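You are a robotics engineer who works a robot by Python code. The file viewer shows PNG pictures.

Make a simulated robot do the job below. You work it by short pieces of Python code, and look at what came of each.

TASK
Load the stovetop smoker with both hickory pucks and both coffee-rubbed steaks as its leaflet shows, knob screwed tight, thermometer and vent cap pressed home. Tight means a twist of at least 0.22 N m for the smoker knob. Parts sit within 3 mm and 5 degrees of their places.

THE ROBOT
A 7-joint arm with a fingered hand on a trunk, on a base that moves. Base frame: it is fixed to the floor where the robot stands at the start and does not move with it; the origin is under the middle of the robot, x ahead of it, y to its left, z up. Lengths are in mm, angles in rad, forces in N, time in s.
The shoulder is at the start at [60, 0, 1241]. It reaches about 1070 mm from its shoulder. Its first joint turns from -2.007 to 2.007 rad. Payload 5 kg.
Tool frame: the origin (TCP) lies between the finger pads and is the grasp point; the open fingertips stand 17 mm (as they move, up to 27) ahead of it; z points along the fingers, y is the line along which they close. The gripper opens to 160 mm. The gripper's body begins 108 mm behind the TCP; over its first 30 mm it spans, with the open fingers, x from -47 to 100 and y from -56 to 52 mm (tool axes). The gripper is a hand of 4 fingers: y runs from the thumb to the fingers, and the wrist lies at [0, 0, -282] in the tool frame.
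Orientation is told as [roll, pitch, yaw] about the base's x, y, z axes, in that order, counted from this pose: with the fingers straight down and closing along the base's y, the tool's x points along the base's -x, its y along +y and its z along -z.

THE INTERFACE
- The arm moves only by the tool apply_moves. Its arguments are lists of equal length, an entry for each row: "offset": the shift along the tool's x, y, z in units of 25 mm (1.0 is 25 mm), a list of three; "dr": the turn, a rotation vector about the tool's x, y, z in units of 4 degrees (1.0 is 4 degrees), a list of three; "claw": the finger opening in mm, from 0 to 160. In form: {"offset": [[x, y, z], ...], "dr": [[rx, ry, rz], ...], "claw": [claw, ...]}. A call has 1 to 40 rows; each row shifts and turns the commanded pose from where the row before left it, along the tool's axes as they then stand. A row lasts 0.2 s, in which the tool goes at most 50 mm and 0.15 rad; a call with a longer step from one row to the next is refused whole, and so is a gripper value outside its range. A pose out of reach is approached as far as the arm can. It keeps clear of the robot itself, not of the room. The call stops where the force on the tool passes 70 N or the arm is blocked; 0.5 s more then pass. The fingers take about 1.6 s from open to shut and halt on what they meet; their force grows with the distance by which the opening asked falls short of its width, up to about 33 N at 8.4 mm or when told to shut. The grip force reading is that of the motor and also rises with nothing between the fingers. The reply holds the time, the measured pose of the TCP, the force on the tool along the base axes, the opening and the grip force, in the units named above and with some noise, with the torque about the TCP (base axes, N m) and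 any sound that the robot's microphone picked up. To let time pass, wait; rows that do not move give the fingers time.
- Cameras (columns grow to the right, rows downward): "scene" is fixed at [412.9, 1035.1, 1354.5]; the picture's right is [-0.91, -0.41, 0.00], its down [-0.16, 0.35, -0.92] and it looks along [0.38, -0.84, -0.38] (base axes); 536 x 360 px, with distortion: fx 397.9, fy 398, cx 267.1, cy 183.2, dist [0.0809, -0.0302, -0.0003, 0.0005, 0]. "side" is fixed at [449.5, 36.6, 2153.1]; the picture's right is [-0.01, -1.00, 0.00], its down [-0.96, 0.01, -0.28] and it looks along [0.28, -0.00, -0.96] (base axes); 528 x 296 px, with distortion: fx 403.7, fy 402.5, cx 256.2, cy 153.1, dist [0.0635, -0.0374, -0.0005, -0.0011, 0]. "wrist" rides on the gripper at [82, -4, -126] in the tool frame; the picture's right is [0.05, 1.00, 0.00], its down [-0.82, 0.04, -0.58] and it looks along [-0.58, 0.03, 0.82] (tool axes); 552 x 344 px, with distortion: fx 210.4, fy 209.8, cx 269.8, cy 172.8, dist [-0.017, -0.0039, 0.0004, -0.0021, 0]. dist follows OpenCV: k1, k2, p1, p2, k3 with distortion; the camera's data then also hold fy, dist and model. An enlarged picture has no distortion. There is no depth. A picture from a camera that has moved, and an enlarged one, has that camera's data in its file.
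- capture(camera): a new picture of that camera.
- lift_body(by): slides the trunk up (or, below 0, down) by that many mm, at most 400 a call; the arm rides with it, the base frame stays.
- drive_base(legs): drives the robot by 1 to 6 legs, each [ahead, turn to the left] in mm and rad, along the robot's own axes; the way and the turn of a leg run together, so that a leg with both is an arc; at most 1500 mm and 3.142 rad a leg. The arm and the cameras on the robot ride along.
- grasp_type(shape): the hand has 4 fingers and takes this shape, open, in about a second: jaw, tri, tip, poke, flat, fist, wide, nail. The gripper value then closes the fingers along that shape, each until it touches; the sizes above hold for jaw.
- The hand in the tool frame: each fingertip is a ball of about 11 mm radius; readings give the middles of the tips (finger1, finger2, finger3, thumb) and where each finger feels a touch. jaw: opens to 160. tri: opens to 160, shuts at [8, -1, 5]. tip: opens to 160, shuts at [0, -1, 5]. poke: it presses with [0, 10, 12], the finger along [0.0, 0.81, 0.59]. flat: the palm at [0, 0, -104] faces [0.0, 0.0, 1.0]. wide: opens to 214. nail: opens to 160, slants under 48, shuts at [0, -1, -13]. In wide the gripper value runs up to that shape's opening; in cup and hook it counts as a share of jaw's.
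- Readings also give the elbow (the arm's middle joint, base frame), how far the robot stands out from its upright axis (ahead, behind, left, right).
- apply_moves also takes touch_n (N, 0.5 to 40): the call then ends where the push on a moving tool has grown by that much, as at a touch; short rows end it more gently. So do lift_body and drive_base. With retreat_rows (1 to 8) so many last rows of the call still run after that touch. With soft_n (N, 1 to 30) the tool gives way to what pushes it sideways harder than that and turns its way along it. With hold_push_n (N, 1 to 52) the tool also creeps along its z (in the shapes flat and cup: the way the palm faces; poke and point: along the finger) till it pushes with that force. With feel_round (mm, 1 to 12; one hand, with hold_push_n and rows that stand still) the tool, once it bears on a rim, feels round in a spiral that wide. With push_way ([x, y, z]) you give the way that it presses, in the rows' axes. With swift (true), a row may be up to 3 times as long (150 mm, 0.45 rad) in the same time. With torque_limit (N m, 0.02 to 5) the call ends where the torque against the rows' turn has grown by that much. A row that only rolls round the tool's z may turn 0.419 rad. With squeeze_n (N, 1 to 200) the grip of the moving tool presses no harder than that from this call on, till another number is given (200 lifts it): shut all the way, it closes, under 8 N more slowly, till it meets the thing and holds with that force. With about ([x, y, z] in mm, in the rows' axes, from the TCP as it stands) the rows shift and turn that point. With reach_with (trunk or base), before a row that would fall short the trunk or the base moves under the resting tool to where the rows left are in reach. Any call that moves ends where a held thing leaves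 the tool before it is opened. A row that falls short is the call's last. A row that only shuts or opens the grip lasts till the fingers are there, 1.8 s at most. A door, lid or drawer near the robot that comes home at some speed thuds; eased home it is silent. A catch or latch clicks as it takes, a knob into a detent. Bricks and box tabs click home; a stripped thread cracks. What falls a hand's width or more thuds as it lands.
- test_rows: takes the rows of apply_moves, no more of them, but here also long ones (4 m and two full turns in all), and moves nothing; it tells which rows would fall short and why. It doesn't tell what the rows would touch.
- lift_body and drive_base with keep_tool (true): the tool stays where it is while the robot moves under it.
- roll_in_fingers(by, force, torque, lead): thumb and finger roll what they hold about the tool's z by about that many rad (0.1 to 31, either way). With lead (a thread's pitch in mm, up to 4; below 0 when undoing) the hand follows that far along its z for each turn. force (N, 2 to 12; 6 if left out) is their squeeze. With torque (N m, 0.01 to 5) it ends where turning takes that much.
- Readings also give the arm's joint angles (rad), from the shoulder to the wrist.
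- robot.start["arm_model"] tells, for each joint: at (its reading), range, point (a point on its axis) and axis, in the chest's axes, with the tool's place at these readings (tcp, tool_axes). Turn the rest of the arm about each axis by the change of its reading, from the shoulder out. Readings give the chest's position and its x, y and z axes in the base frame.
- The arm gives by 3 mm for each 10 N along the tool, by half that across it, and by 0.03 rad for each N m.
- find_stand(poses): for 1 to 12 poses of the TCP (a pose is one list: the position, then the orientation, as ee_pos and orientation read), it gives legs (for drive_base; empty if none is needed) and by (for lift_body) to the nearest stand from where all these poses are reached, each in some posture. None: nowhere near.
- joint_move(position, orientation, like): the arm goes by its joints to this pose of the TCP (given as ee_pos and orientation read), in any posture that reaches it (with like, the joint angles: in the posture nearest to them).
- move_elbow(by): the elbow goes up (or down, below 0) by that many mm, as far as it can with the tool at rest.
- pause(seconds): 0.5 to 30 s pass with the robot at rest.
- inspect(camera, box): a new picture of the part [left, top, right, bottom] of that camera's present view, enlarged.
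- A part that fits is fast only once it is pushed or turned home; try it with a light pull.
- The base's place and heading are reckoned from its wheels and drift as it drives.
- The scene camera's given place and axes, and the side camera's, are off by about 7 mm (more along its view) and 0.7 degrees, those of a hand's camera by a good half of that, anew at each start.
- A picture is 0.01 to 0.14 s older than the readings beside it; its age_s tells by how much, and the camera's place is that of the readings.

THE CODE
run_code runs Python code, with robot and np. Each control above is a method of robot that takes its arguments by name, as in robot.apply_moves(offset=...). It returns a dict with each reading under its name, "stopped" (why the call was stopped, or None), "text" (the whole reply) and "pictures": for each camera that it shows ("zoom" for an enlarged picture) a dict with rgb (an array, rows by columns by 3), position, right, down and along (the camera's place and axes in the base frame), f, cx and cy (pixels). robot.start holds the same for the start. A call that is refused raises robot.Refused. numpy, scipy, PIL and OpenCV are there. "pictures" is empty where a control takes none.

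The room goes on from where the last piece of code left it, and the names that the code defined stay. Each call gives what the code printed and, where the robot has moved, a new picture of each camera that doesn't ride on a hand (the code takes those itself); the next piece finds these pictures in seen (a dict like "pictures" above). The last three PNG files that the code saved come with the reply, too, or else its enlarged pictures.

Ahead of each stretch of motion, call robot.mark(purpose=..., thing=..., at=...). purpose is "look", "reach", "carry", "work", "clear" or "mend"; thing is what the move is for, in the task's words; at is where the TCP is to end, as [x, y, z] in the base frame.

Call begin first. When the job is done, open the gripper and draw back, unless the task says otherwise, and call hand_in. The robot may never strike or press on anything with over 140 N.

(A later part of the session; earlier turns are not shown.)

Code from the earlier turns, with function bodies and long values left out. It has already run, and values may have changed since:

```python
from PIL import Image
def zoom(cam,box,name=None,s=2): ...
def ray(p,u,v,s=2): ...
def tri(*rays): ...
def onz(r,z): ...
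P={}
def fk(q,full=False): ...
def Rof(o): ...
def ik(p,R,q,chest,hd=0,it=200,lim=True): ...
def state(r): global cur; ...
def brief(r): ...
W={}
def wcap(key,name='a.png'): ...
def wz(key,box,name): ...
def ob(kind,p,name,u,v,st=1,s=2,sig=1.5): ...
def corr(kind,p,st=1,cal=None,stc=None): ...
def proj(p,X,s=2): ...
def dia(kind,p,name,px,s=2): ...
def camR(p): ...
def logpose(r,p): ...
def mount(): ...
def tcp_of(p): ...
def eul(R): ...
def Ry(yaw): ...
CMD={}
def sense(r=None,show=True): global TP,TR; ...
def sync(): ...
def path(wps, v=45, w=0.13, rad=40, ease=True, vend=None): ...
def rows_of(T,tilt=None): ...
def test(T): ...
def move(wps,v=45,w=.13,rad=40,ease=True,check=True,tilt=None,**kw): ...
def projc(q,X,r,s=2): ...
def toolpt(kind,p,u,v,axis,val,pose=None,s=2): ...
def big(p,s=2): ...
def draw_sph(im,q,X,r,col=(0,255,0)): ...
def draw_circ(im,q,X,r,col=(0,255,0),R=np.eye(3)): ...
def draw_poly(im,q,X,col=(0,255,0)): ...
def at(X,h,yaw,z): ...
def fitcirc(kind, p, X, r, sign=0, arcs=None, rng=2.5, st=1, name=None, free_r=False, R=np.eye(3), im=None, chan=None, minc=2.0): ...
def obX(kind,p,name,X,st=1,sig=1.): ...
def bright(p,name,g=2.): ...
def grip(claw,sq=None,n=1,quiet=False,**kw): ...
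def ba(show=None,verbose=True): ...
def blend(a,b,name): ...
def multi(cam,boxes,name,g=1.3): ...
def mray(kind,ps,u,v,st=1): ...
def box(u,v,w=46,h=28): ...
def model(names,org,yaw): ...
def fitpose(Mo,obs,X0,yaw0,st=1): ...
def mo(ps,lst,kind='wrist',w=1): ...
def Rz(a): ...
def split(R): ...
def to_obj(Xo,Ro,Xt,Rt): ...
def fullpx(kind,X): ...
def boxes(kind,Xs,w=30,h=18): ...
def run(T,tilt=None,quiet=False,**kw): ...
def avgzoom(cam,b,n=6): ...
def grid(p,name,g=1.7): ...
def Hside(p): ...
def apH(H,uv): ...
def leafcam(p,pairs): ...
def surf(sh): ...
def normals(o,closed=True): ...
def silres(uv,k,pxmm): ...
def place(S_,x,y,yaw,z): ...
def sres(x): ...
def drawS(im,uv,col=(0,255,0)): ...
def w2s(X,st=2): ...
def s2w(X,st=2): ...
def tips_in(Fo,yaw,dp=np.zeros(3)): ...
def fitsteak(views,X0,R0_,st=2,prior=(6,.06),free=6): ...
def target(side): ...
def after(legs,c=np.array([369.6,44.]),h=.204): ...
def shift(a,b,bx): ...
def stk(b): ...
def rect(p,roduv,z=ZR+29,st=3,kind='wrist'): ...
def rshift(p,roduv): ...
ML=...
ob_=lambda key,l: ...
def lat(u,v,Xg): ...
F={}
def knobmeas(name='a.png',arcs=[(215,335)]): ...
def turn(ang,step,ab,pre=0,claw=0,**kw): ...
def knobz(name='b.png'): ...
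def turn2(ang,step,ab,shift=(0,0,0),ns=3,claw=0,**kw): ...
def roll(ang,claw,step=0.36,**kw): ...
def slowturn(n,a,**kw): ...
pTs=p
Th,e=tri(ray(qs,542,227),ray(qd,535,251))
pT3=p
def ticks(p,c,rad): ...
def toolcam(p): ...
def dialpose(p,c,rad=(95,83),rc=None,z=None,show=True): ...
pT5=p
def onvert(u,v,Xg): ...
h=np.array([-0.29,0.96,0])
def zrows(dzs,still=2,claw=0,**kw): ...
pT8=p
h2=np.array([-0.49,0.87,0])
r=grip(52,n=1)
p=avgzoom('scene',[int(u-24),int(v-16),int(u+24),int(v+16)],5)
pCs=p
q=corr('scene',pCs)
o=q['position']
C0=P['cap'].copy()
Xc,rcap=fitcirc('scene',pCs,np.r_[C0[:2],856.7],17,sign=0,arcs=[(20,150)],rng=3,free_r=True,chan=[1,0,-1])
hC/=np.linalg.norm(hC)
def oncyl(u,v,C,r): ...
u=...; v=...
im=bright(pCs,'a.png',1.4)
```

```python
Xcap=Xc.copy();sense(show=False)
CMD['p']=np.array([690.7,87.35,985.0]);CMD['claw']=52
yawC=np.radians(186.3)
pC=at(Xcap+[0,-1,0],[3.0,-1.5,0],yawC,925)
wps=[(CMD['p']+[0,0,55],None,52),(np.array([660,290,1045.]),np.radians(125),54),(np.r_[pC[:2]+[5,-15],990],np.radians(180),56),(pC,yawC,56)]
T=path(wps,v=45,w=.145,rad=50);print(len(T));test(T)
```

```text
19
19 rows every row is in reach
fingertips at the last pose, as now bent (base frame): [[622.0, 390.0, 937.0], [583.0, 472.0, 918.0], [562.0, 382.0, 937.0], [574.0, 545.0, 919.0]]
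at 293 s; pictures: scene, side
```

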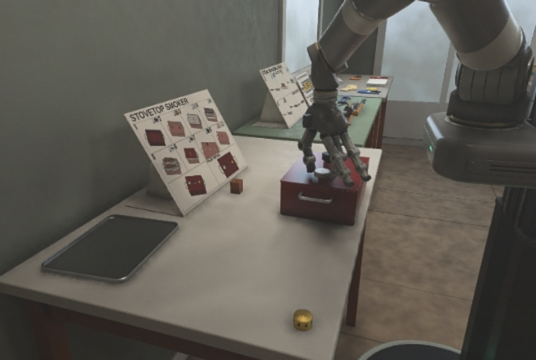

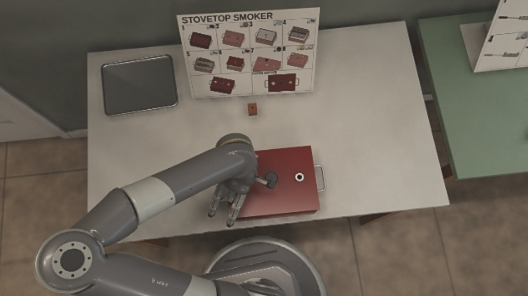

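```python
robot.mark(purpose='reach',thing='vent cap',at=[581,510,881])
r=run(T,tilt=np.zeros(3))
wcap('w32','b.png')
pk=wz('c0',[232,102,308,162],None)
im=bright(pk,'a.png',1.5)
Xw,rw_=fitcirc('wrist',pk,np.r_[Xcap[:2]-[1,0],875.6],16.4,sign=0,arcs=[(10,170)],rng=4,st=3,im=im,chan=[1,0,-1]);im.save('a.png')
kt=TR.T@(w2s(Xw,3)-TP);print(kt)
u,v=fullpx('scene',F['hub']);p=avgzoom('scene',[int(u-36),int(v-24),int(u+36),int(v+24)],4);bright(p,'c.png',1.3)
```

```text
t 297.1 pos [578.7, 507.2, 923.1] ori [-0.001, 0.001, -3.034] F [0.3, -0.2, -0.5] T [0.04, -0.02, 0.03] w 55.8 ff 0.0 stop None
 q [-1.651, 0.984, -0.962, 1.89, 0.789, 1.047, 1.511] tips [[29.9, 121.9, -11.3], [0.1, 37.9, 5.9], [-30.1, 123.2, -14.2], [-0.2, -40.3, 3.8]] chest [291.7, 27.6, 1241.7]
  {"joints allow a turn about the tool's z of": [1.745, -5.934]}
cam-tcp [577.9 506.7 922.7] [   -2.    -0. -3032.] minus cmd [-0.6 -1.  -2.3] [ 2.  0. -1.]
fit [581.62 506.83 875.6 ] r 16.4 n 53 mad 0.01
[ 4.33  1.28 47.14]
at 297 s; pictures: scene, side, b.png, a.png, c.png
```

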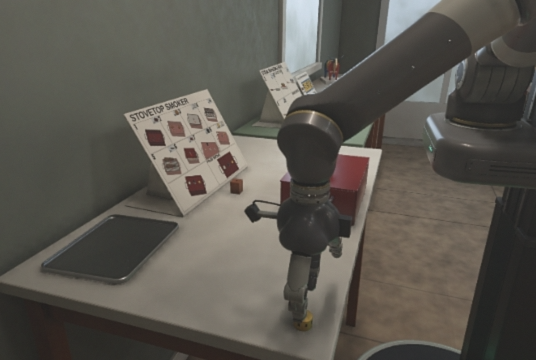

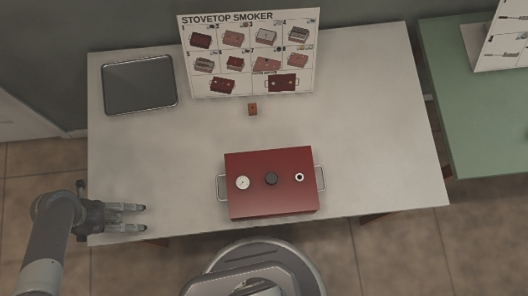

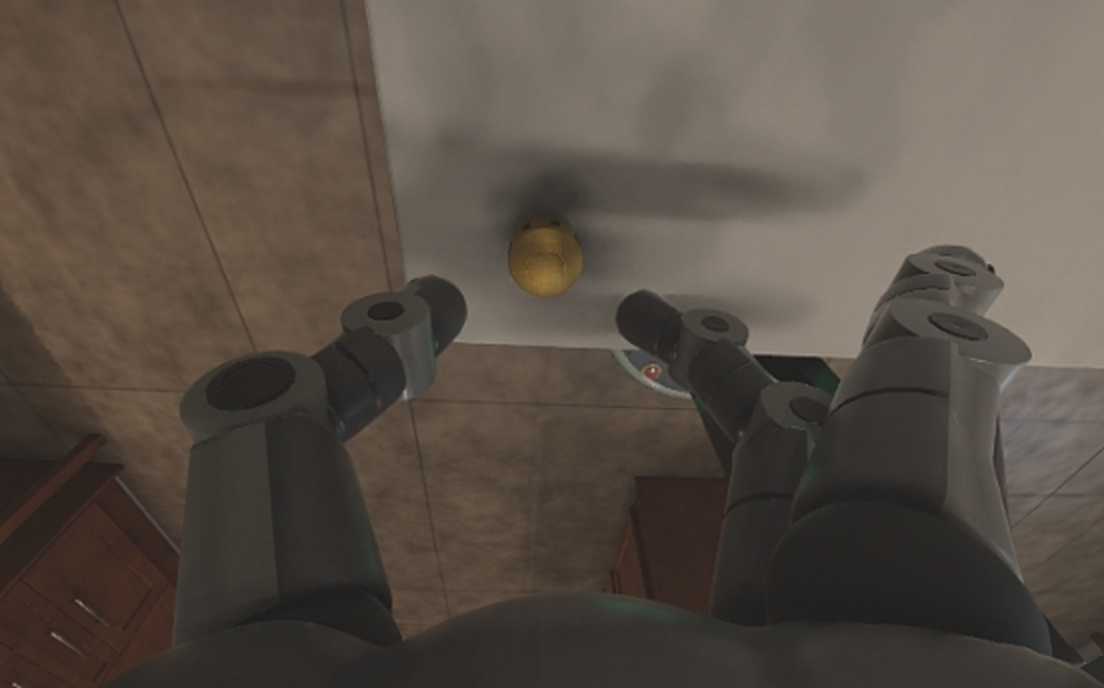

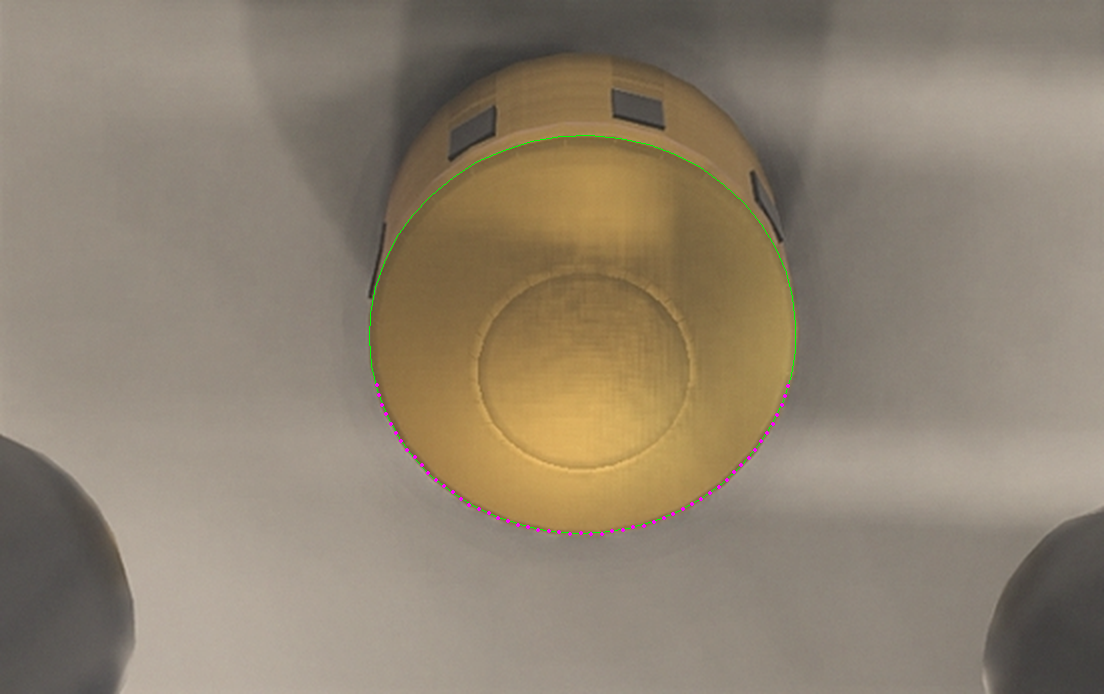

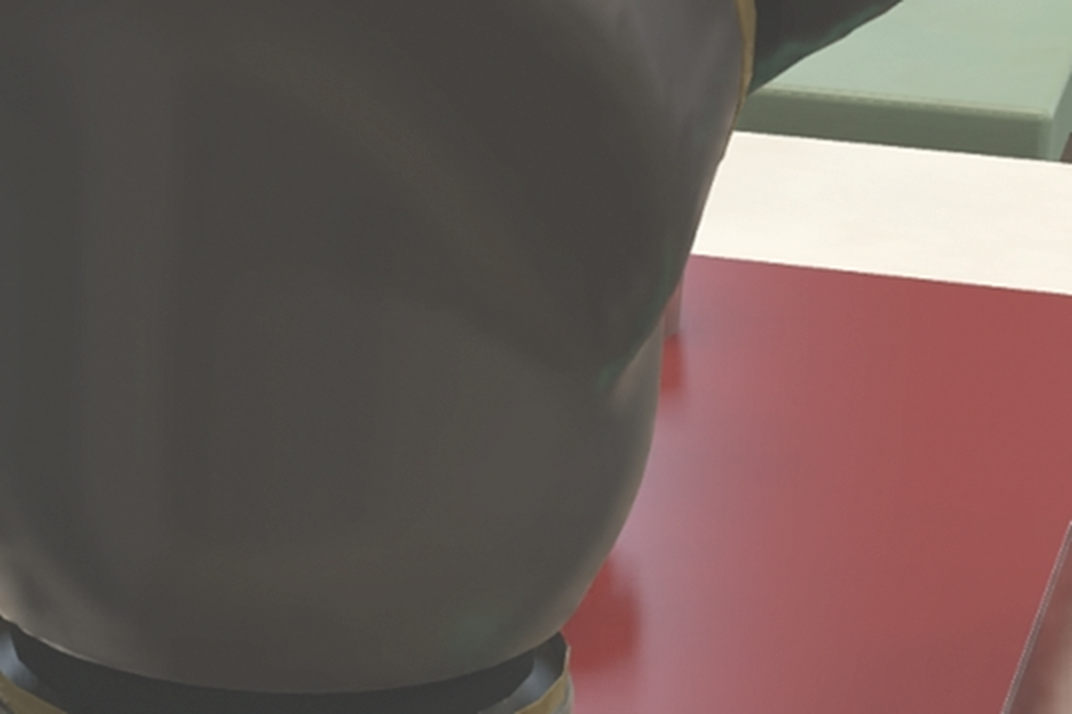

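```python
sense(show=False)
d=TR@(kt-[3.0,-1.3,0]);d[2]=881.0-TP[2];print(d)
r=move([(CMD['p']+d,None,46)],v=11)
wz('c1',[230,118,310,186],'b.png');poseC1=(TP.copy(),TR.copy())
r=grip(0,14,n=5)
wz('c2',[230,118,310,186],'a.png');poseC2=(TP.copy(),TR.copy())
```

```text
[  1.58  -2.32 -41.75]
t 298.6 pos [580.0, 505.9, 881.9] ori [-0.001, 0.001, -3.034] F [-0.2, -0.9, 0.1] T [0.01, 0.02, 0.0] w 45.9 ff 0.1 stop None
 q [-1.607, 1.049, -0.899, 1.88, 0.88, 0.984, 1.484] tips [[30.2, 123.2, -13.1], [0.2, 33.2, 6.1], [-29.3, 124.7, -15.0], [-0.8, -35.3, 4.1]] chest [292.0, 27.9, 1241.7]
  {"joints allow a turn about the tool's z of": [1.745, -6.109]}
cam-tcp [580.  505.3 882.4] [   -1.    -1. -3034.] minus cmd [-0.  -0.1 -0.8] [ 1.  1. -3.]
t 300.9 pos [579.8, 506.2, 881.9] ori [-0.001, 0.001, -3.034] F [-0.6, -0.9, 0.5] T [-0.04, -0.01, 0.02] w 28.2 ff 14.7 stop None
 q [-1.607, 1.049, -0.899, 1.88, 0.88, 0.983, 1.484] tips [[29.5, 96.8, 4.4], [-0.1, 25.3, 6.0], [-30.0, 97.5, 3.9], [0.0, -25.3, 4.3]] chest [291.9, 27.9, 1241.6]
  {'mean force': [-0.15, 0.12, 0.08], 'touch': [None, [-0.5, 16.7, 6.7], None, [1.5, -14.6, 4.5]], "joints allow a turn about the tool's z of": [1.745, -6.109]}
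cam-tcp [579.7 505.7 882.3] [   -2.    -1. -3034.] minus cmd [-0.3  0.3 -1. ] [ 2.  1. -2.]
at 301 s; pictures: scene, side, b.png, a.png
```

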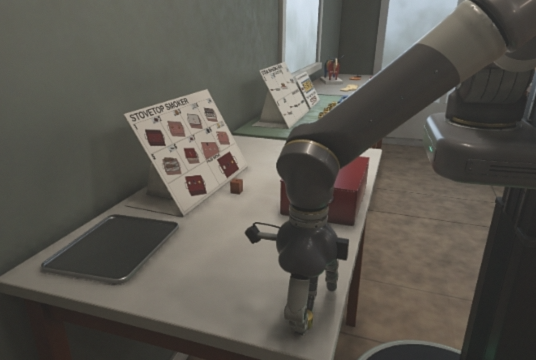

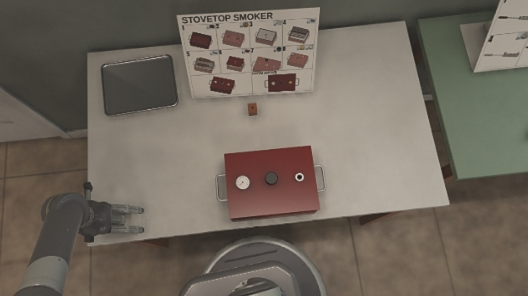

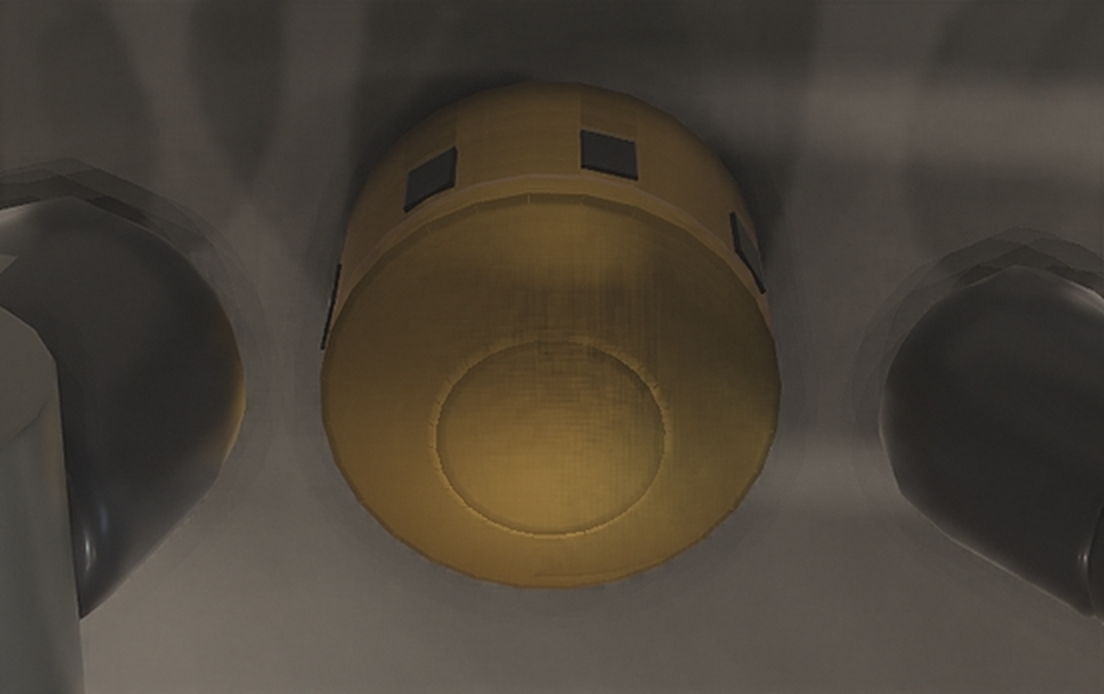

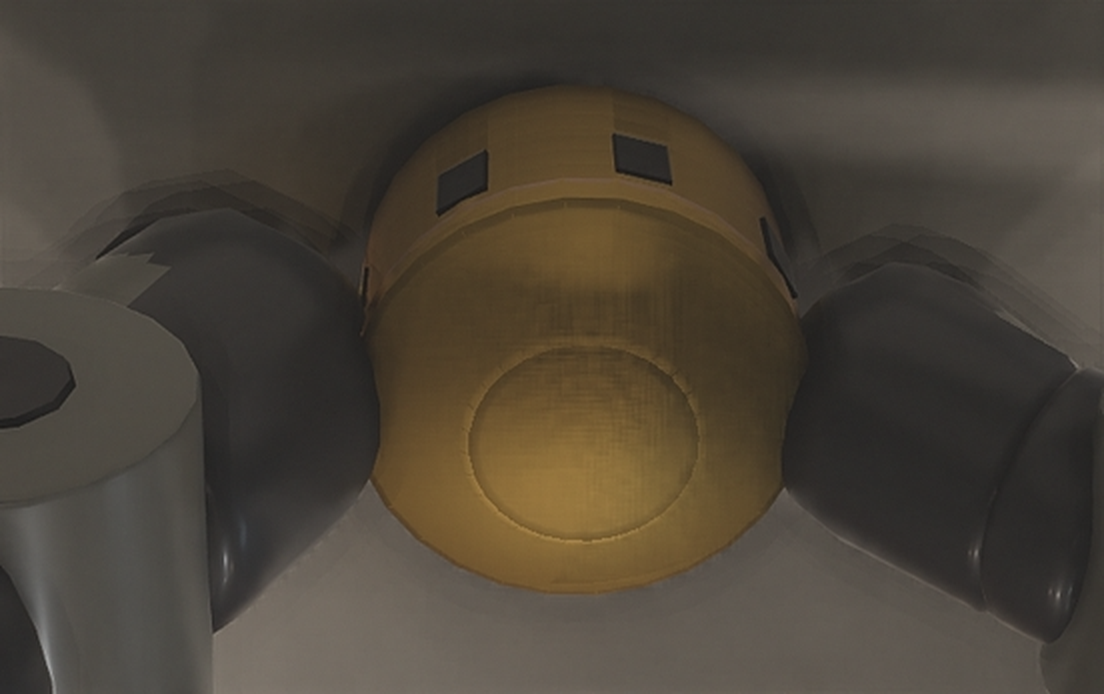

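```python
robot.mark(purpose='carry',thing='vent cap',at=[706,-85,983])
sense(show=False);dC=TP[2]-875.6
Xw,_=fitcirc('wrist',W['c2'],s2w(TP+TR@[2.8,1,dC],3),16.4,sign=0,arcs=[(40,140)],rng=3,st=3,chan=[1,0,-1]);capT=TR.T@(w2s(Xw,3)-TP);print(capT)
yawV=np.radians(152)
p=at(F['ventD']+[0,-0.6,0],capT,yawV,1016)
wps=[(CMD['p']+[3,-8,130],np.radians(184),0),(np.array([665,190,1060.]),np.radians(168),0),(p+[-2,18,36],yawV,0),(p,yawV,0)]
T=path(wps,v=44,rad=60);print(len(T))
r=run(T)
wcap('w33','b.png')
wz('c3',[230,118,310,186],None);pk=wz('c4',[222,96,318,190],'a.png')
u,v=fullpx('scene',F['vent']+[0,0,15]);bxV=[int(u-24),int(v-16),int(u+24),int(v+16)];p=avgzoom('scene',bxV,5);bright(p,'c.png',1.3);pV1=p
```

```text
fit [580.61 505.74 875.6 ] r 16.4 n 31 mad 0.0
[1.49 0.89 6.67]
19
t 305.3 pos [705.7, -83.1, 1016.1] ori [-0.002, 0.002, 2.655] F [0.4, 0.3, -0.5] T [-0.01, -0.01, 0.0] w 28.0 ff 14.0 stop None
 q [-0.499, 0.532, -1.171, 2.334, 0.545, 0.86, 0.798] tips [[29.8, 94.1, 4.6], [-0.1, 25.3, 6.0], [-29.6, 95.2, 4.7], [0.0, -25.3, 4.3]] chest [291.2, 29.3, 1243.3]
  {'touch': [None, [1.3, 17.0, 5.5], None, [1.2, -15.0, 4.3]], "joints allow a turn about the tool's z of": [3.665, -4.538]}
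cam-tcp [ 705.3  -84.4 1015.6] [  -2.    3. 2653.] minus cmd [ 0.1 -0.3 -0.4] [ 0. -4. -0.]
at 305 s; pictures: scene, side, b.png, a.png, c.png
```

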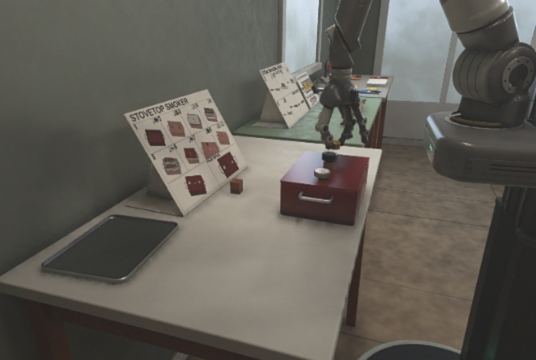

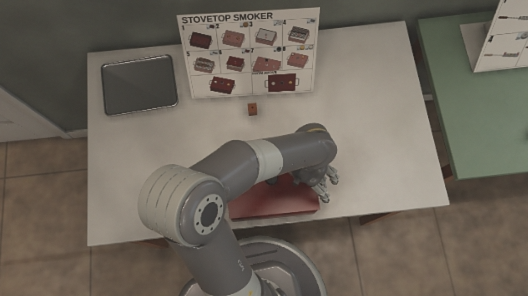

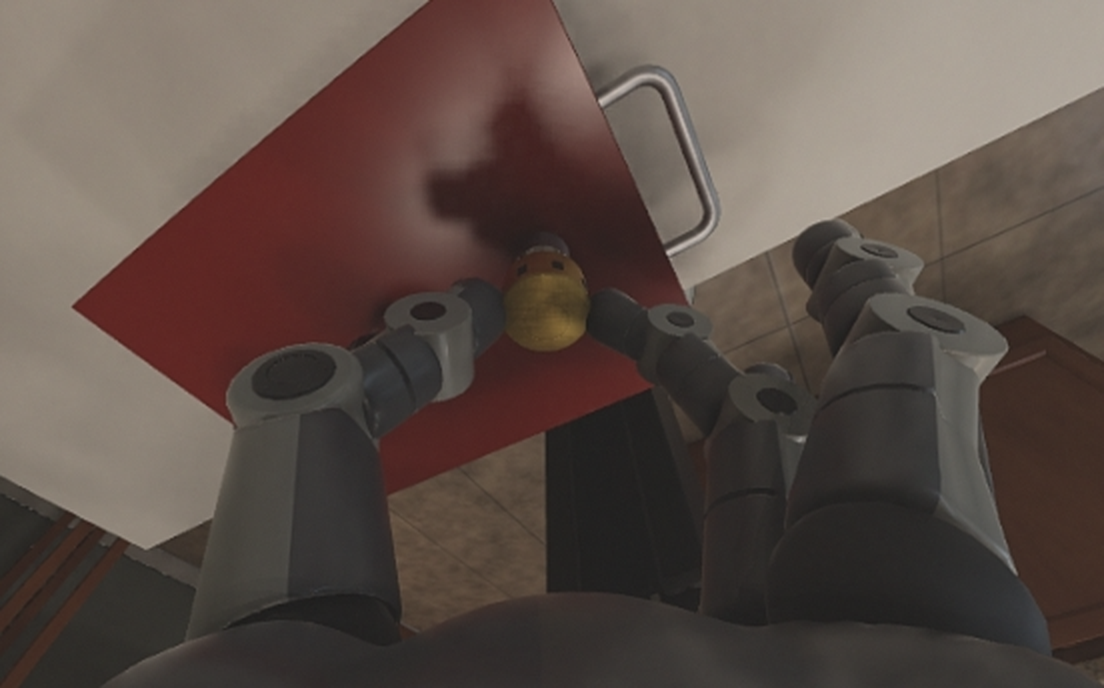

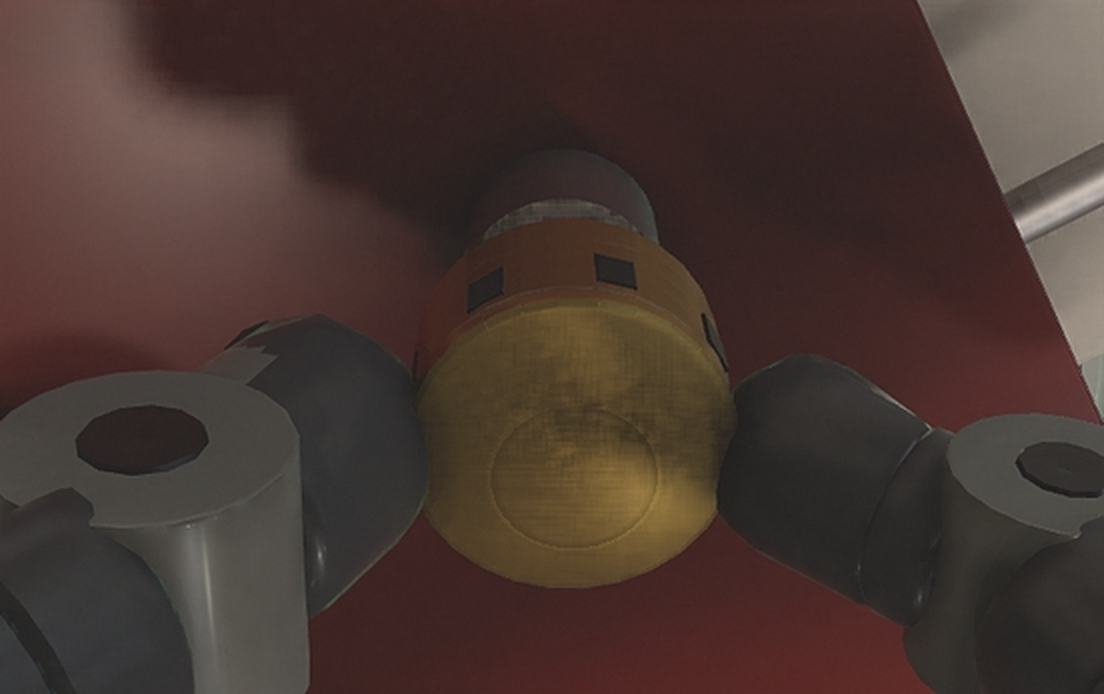

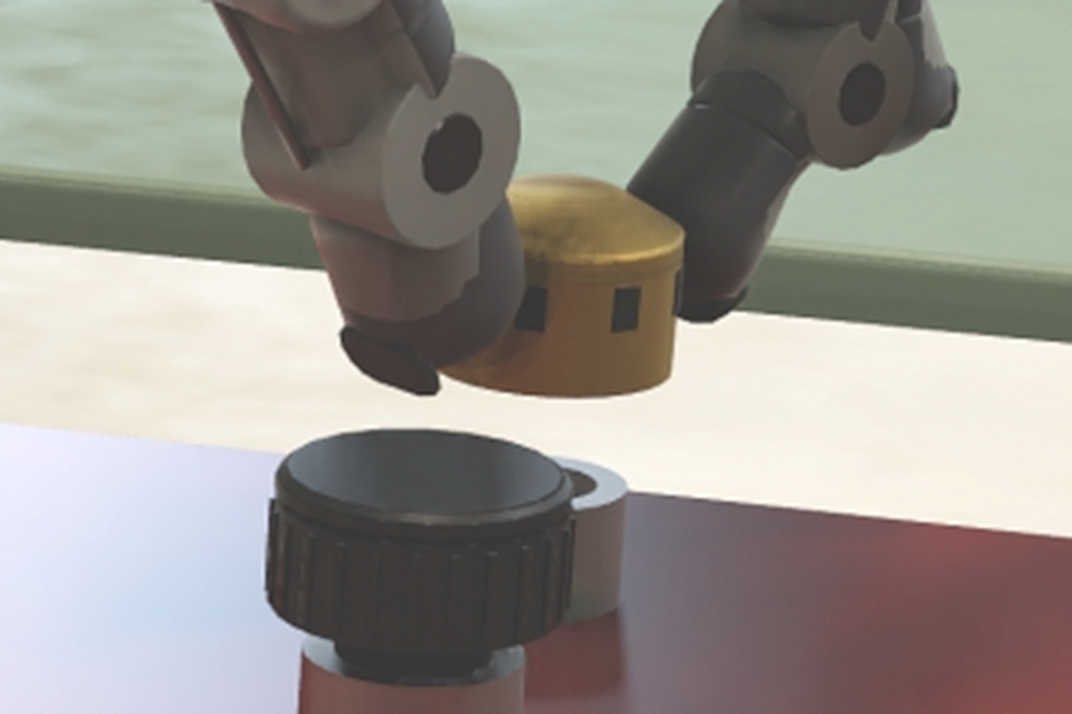

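```python
tp,tr=tcp_of(pk)
im=bright(pk,'a.png',2.5)
Xs_,_=fitcirc('wrist',pk,F['ventD']+[-2,0,0],12.05,sign=-1,arcs=[(215,325)],rng=2,st=3,im=im,chan=[0,.5,.5],minc=1)
Xtop,_=fitcirc('wrist',pk,s2w(tp+tr@capT,3),16.4,sign=-1,arcs=[(35,145)],rng=1.5,st=3,im=im,chan=[0,1,0],minc=1)
Xbot,_=fitcirc('wrist',pk,s2w(tp+tr@(capT+[0,0,18.9]),3),16.4,sign=-1,arcs=[(205,335)],rng=1.5,st=3,im=im,chan=[1,0,-1],minc=1)
im.crop((330,100,830,620)).resize((1000,1040),Image.LANCZOS).save('a.png')
print('bot-stub',Xbot-Xs_,'tool',tr.T@(Xbot-Xs_),'bot-top',Xbot-Xtop,tr.T@(Xbot-Xtop))
for key in ['c1','c2']:
    p_=W[key];t_,r_=tcp_of(p_);c_=capT+([0.3,-2.3,0] if key=='c1' else [0,0,0])
    a,_=fitcirc('wrist',p_,s2w(t_+r_@c_,3),16.4,sign=-1,arcs=[(35,145)],rng=1.5,st=3,chan=[1,0,-1],minc=1)
    b,_=fitcirc('wrist',p_,s2w(t_+r_@(c_+[0,0,18.9]),3),16.4,sign=-1,arcs=[(205,335)],rng=1.5,st=3,chan=[1,0,-1],minc=1);print(key,r_.T@(b-a))
q=corr('scene',pV1)
for n,u,v in [('cap R top',685,240),('cap R bot',671,372),('stub R',627.5,490),('stub R low',620,600),('cap bottom',570,396.5)]: print(n,onvert(u,v,F['ventD']))
```

```text
fit [705.97 -85.37 974.48] r 12.05 n 35 mad 0.04
fit [ 704.78  -85.5  1008.92] r 16.4 n 34 mad 0.04
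fit [705.5  -85.72 990.02] r 16.4 n 42 mad 0.03
bot-stub [-0.47 -0.35 15.54] tool [ -0.2    0.5  -15.54] bot-top [  0.72  -0.22 -18.9 ] [ 0.68 -0.11 18.9 ]
fit [581.06 507.47 875.74] r 16.4 n 33 mad 0.03
fit [581.33 507.53 856.84] r 16.4 n 41 mad 0.04
c1 [ 0.3  -0.01 18.9 ]
fit [580.61 505.75 875.6 ] r 16.4 n 33 mad 0.04
fit [581.12 505.98 856.7 ] r 16.4 n 41 mad 0.03
c2 [ 0.55 -0.14 18.9 ]
cap R top (np.float64(17.23), np.float64(1009.61), array([-0.97, -0.24,  0.  ]))
cap R bot (np.float64(16.75), np.float64(991.2), array([-0.97, -0.24,  0.  ]))
stub R (np.float64(12.21), np.float64(974.27), array([-0.97, -0.25,  0.  ]))
stub R low (np.float64(12.33), np.float64(958.62), array([-0.97, -0.25,  0.  ]))
cap bottom (np.float64(3.66), np.float64(986.9), array([-0.97, -0.26,  0.  ]))
at 305 s; pictures: a.png
```

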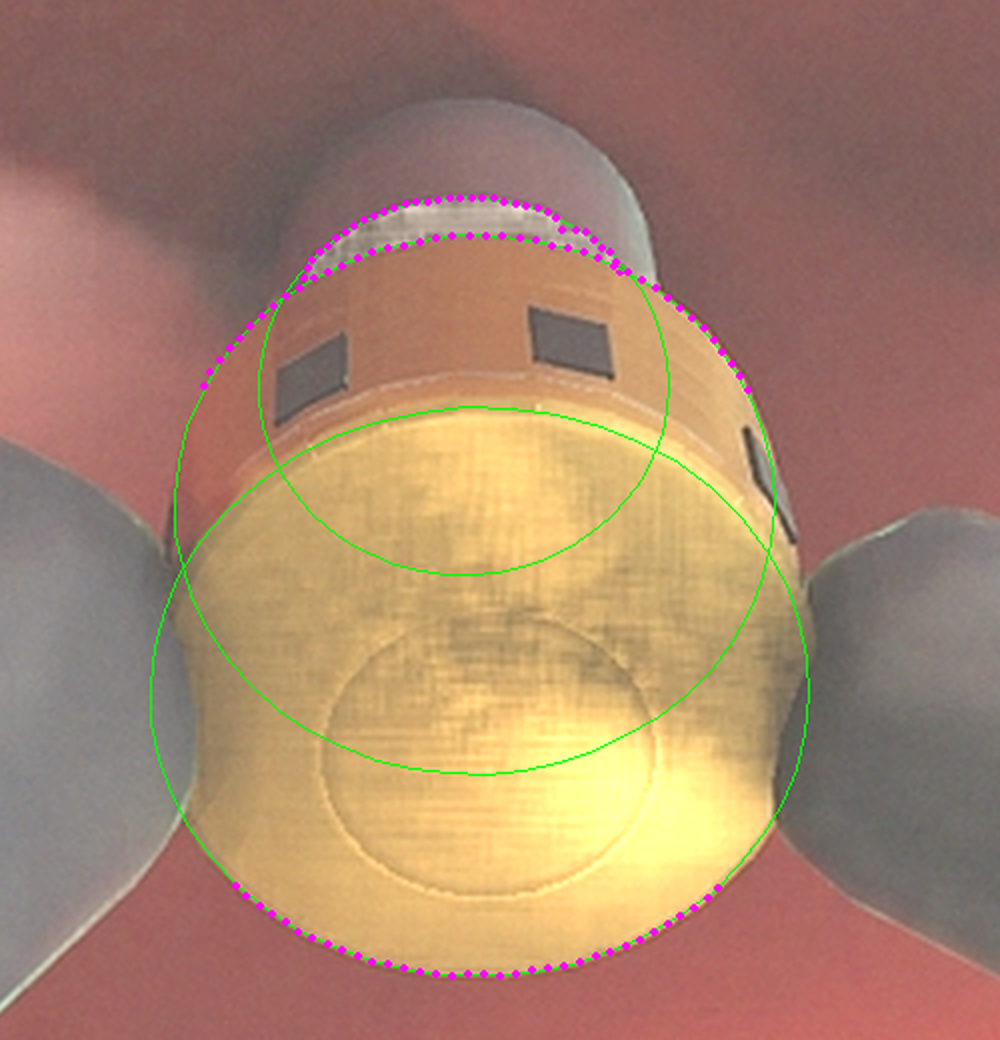

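```python
zV0=TP[2]
r=move([(CMD['p']+[0.85,0.15,-10],None,0)],v=6,tilt=np.array([-0.005,-0.022,0]),quiet=True)
r=move([(CMD['p']+[0,0,-25],None,0)],v=3,touch_n=3)
print('went',zV0-TP[2])
pk=wz('c5',[222,96,318,190],'a.png')
p=avgzoom('scene',bxV,4);bright(p,'c.png',1.3);pV2=p
```

```text
t 308.9 pos [706.1, -84.0, 984.0] ori [0.002, -0.021, 2.653] F [-0.3, 0.7, 1.5] T [-0.02, -0.01, -0.02] w 28.2 ff 14.0 stop stopped in row 11: the force on the tool changed by as much as was asked; the commanded pose now lies on the row's line, as far along as the tool got
 q [-0.398, 0.606, -1.058, 2.32, 0.637, 0.833, 0.744] tips [[29.8, 94.1, 4.6], [-0.1, 25.3, 6.0], [-29.6, 95.2, 4.7], [0.0, -25.3, 4.3]] chest [291.2, 29.4, 1243.3]
  {'touch': [None, [1.9, 17.3, 5.8], None, [1.1, -15.1, 3.9]], "joints allow a turn about the tool's z of": [3.491, -5.236], 'stopped in row 11': "the force on the tool changed by as much as was asked; the commanded pose now lies on the row's line, as far along as the tool got"}
cam-tcp [705.5 -83.5 985. ] [   1.  -21. 2654.] minus cmd [-0.6  0.4  4. ] [ 3. -2.  1.]
went 30.56647880658943
at 309 s; pictures: scene, side, a.png, c.png
```

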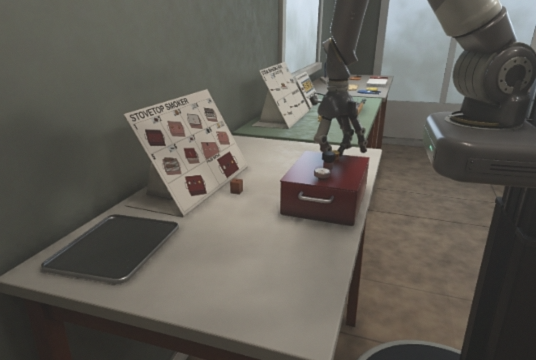

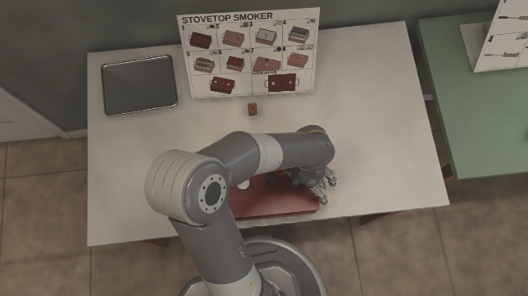

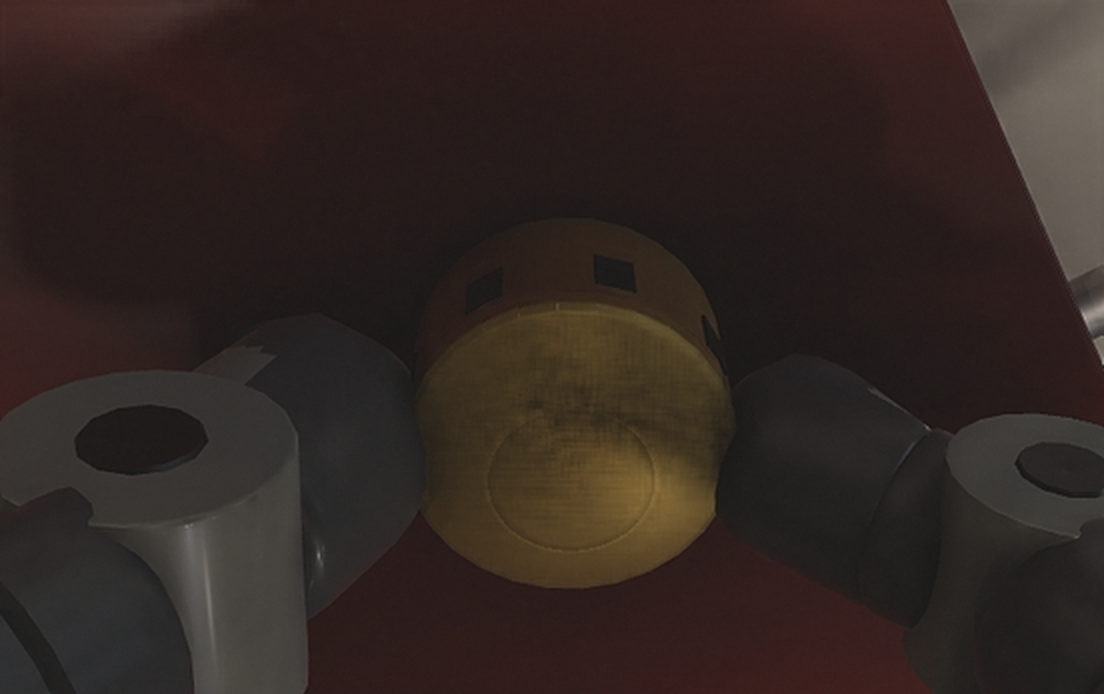

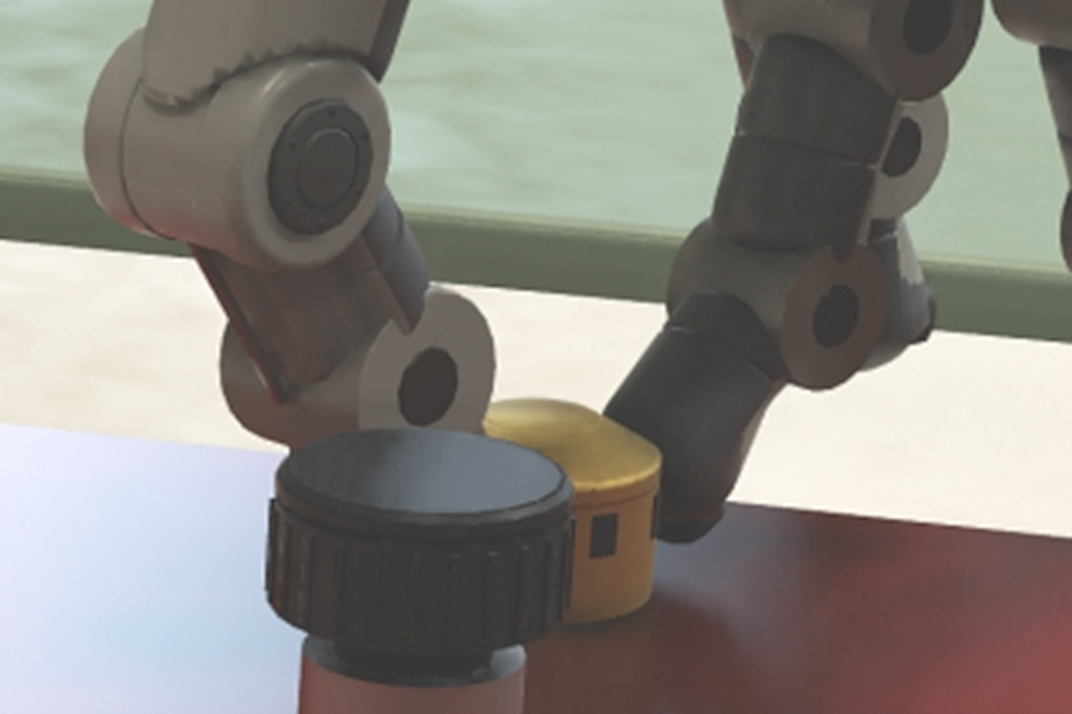

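```python
robot.mark(purpose='work',thing='vent cap',at=[706,-84,983])
r=state(robot.apply_moves(offset=[[0,0,0]]*6,dr=[[0,0,0]]*6,claw=[0]*6,hold_push_n=11,squeeze_n=18));brief(r);sense(r)
p=avgzoom('scene',bxV,4);bright(p,'c.png',1.3);pV3=p;blend(pV2,pV3,'b.png')
pk=wz('c6',[222,96,318,190],None);bright(pk,'a.png',2)
```

```text
t 310.4 pos [704.8, -82.3, 982.2] ori [0.002, -0.021, 2.655] F [-2.6, 0.7, 7.7] T [-0.01, 0.01, 0.0] w 29.5 ff 17.9 stop None
 q [-0.393, 0.609, -1.049, 2.321, 0.646, 0.827, 0.738] tips [[29.8, 94.5, 4.2], [0.7, 23.9, 4.5], [-29.6, 95.2, 4.7], [0.0, -25.3, 4.3]] chest [290.7, 29.5, 1243.3]
  {'mean force': [-1.09, 0.02, 7.73], 'touch': [None, [1.1, 17.2, 5.1], None, [0.9, -15.7, 4.2]], "joints allow a turn about the tool's z of": [3.491, -5.236], 'heard': 'snap'}
cam-tcp [706.  -83.4 981.7] [   3.  -20. 2654.] minus cmd [-0.1  0.6 -3.3] [ 1. -2.  1.]
at 310 s; pictures: scene, side, c.png, b.png, a.png
```

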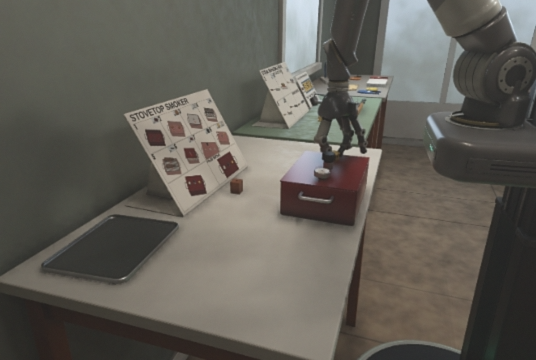

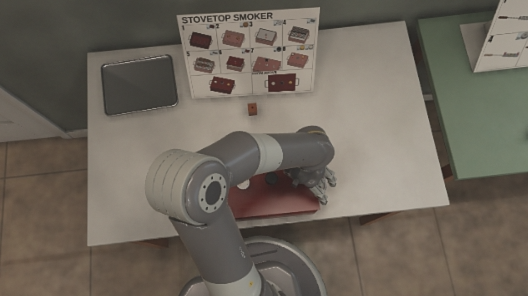

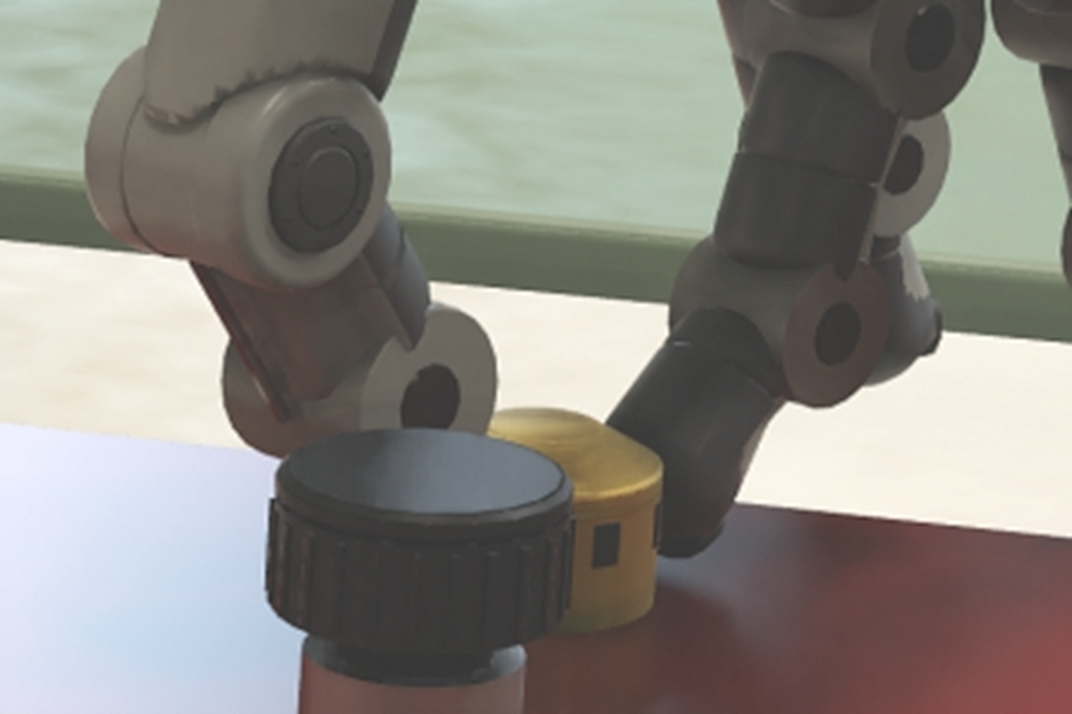

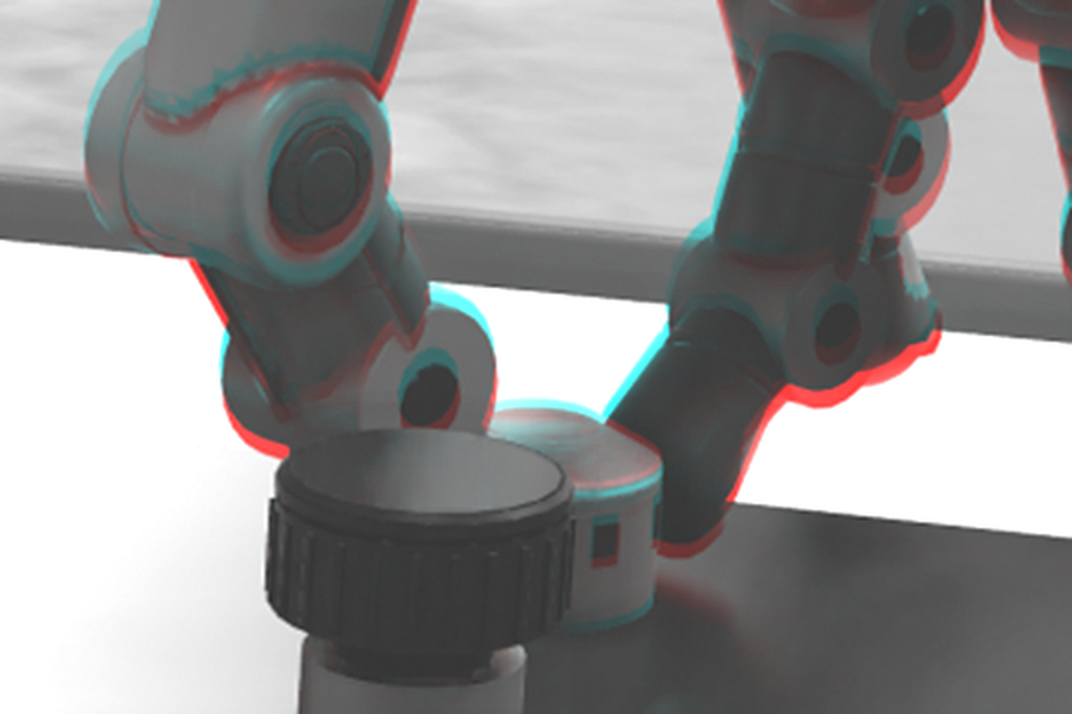

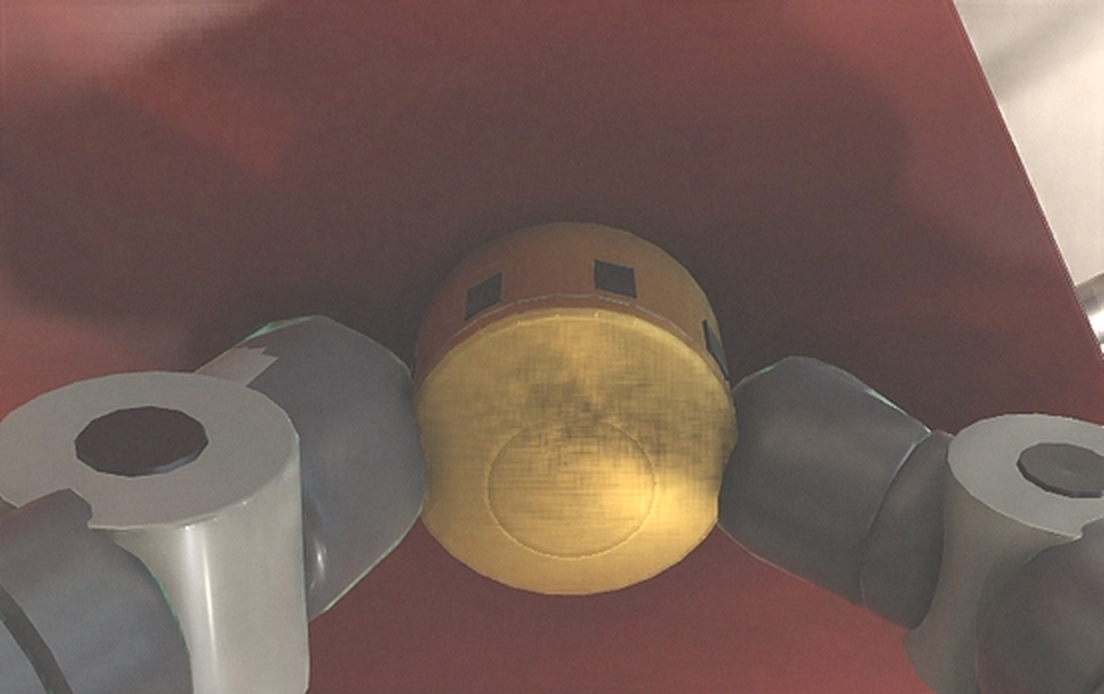

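```python
r=zrows([1.7,1.4,1.0],still=3)
p=avgzoom('scene',bxV,4);pV4=p;blend(pV3,pV4,'b.png')
```

```text
t 311.7 pos [706.1, -82.7, 982.4] ori [0.003, -0.023, 2.656] F [-1.1, -0.1, -1.5] T [-0.03, 0.02, 0.04] w 28.9 ff 18.1 stop None
 q [-0.396, 0.607, -1.054, 2.321, 0.641, 0.829, 0.744] tips [[29.8, 94.5, 4.2], [0.7, 23.9, 4.5], [-29.6, 95.2, 4.7], [0.0, -25.3, 4.3]] chest [291.3, 29.3, 1243.3]
  {'mean force': [-1.27, 0.05, -1.64], 'touch': [None, [1.6, 17.0, 5.4], None, [0.7, -15.9, 4.4]], "joints allow a turn about the tool's z of": [3.491, -5.236]}
cam-tcp [705.5 -82.9 982.9]
at 312 s; pictures: scene, side, b.png
```

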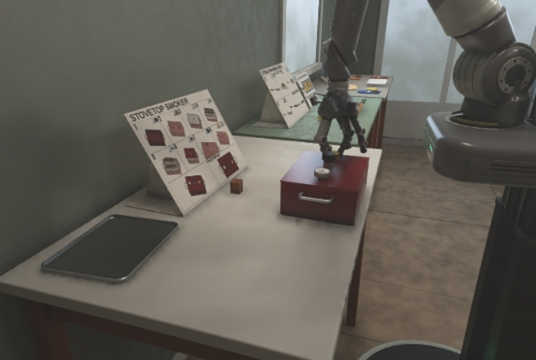

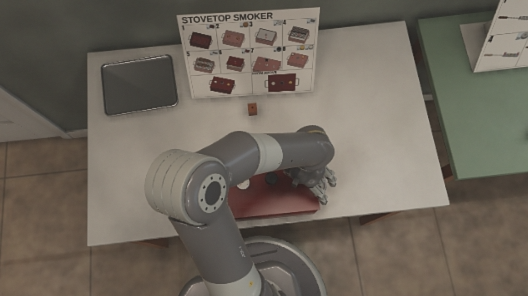

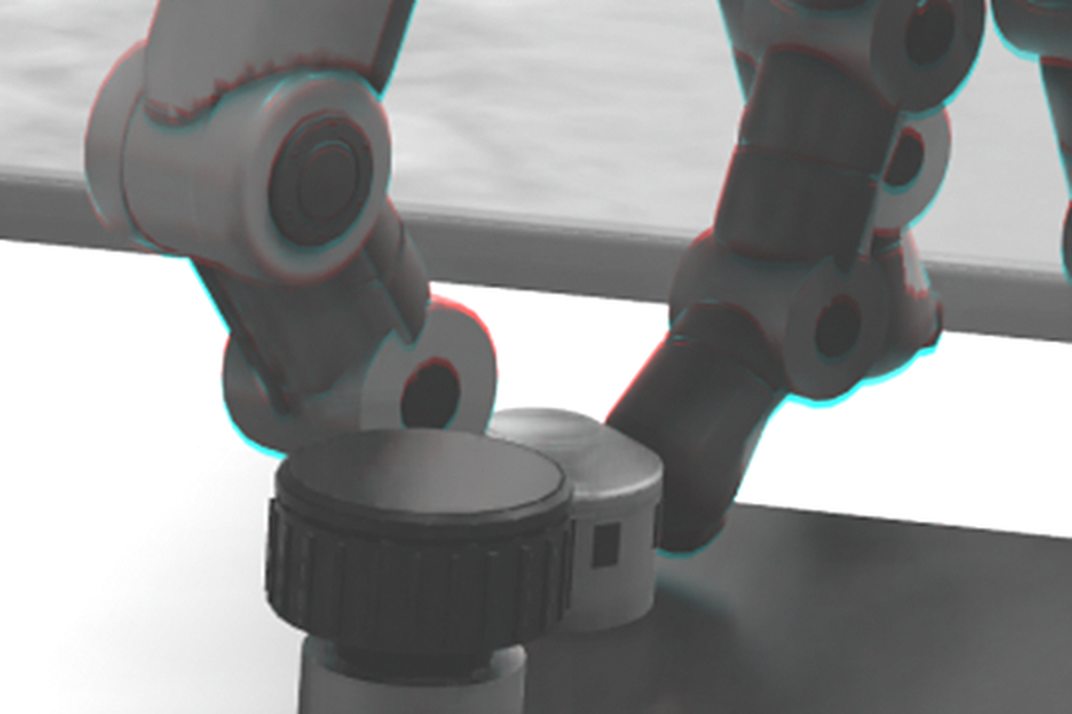

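```python
robot.mark(purpose='clear',thing='vent cap',at=[700,-290,1100])
r=grip(44,n=1,quiet=True);brief(r);assert r['grip_width']>37
CMD['p']=np.array([706.0,-83.9,983.3]);CMD['claw']=44
r=move([(CMD['p']+[0,0,60],None,44),(np.array([700,-290,1100.]),None,90)],v=40,rad=35,tilt=np.zeros(3))
u,v=fullpx('scene',F['hub']-[0,0,25]);p=avgzoom('scene',[int(u-60),int(v-40),int(u+60),int(v+40)],4);bright(p,'a.png',1.3);pE1=p
u,v=fullpx('side',F['hub']);p=avgzoom('side',[int(u-75),int(v-42),int(u+75),int(v+42)],4);im=bright(p,'b.png',1.2);pE2=p
q=corr('side',p)
for n,z,r_ in [('brassD',980.9,18.8),('hubD',1002.3,17.2),('ventD',976.4,16.4)]: draw_circ(im,q,np.r_[F[n][:2],z],r_)
draw_poly(im,q,[np.array([697.8,-0.17,978.3])+Rz(np.radians(95.65))@ML[k] for k in ['l1','l2','l3','l4','l1']]);im.save('b.png')
wcap('wE','c.png')
```

```text
t 313.2 pos [706.4, -82.7, 982.9] ori [0.003, -0.023, 2.656] F [-0.6, -0.2, -0.5] T [-0.02, -0.03, 0.0] w 44.7 ff 0.1 stop None
 q [-0.396, 0.606, -1.054, 2.321, 0.639, 0.831, 0.742] tips [[29.9, 125.1, -15.1], [-0.3, 32.2, 5.7], [-30.0, 124.2, -13.8], [-0.8, -33.9, 4.1]] chest [291.3, 29.3, 1243.3]
  {'mean force': [-0.46, -0.12, -0.36], "joints allow a turn about the tool's z of": [3.491, -5.236]}
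t 315.6 pos [700.5, -290.0, 1100.3] ori [0.0, -0.001, 2.655] F [0.1, -0.5, -0.5] T [-0.05, -0.03, -0.01] w 88.9 ff 0.1 stop None
 q [0.054, 0.557, -1.127, 1.958, 0.274, 1.189, 0.471] tips [[30.0, 124.2, -13.7], [0.3, 55.1, 6.0], [-30.8, 125.1, -14.8], [0.3, -56.9, 3.9]] chest [291.3, 29.4, 1243.3]
  {"joints allow a turn about the tool's z of": [4.014, -4.014]}
cam-tcp [ 700.8 -291.1 1100. ] [   1.    0. 2656.] minus cmd [ 0.8 -1.1 -0. ] [-1. -0.  3.]
at 316 s; pictures: scene, side, a.png, b.png, c.png
```

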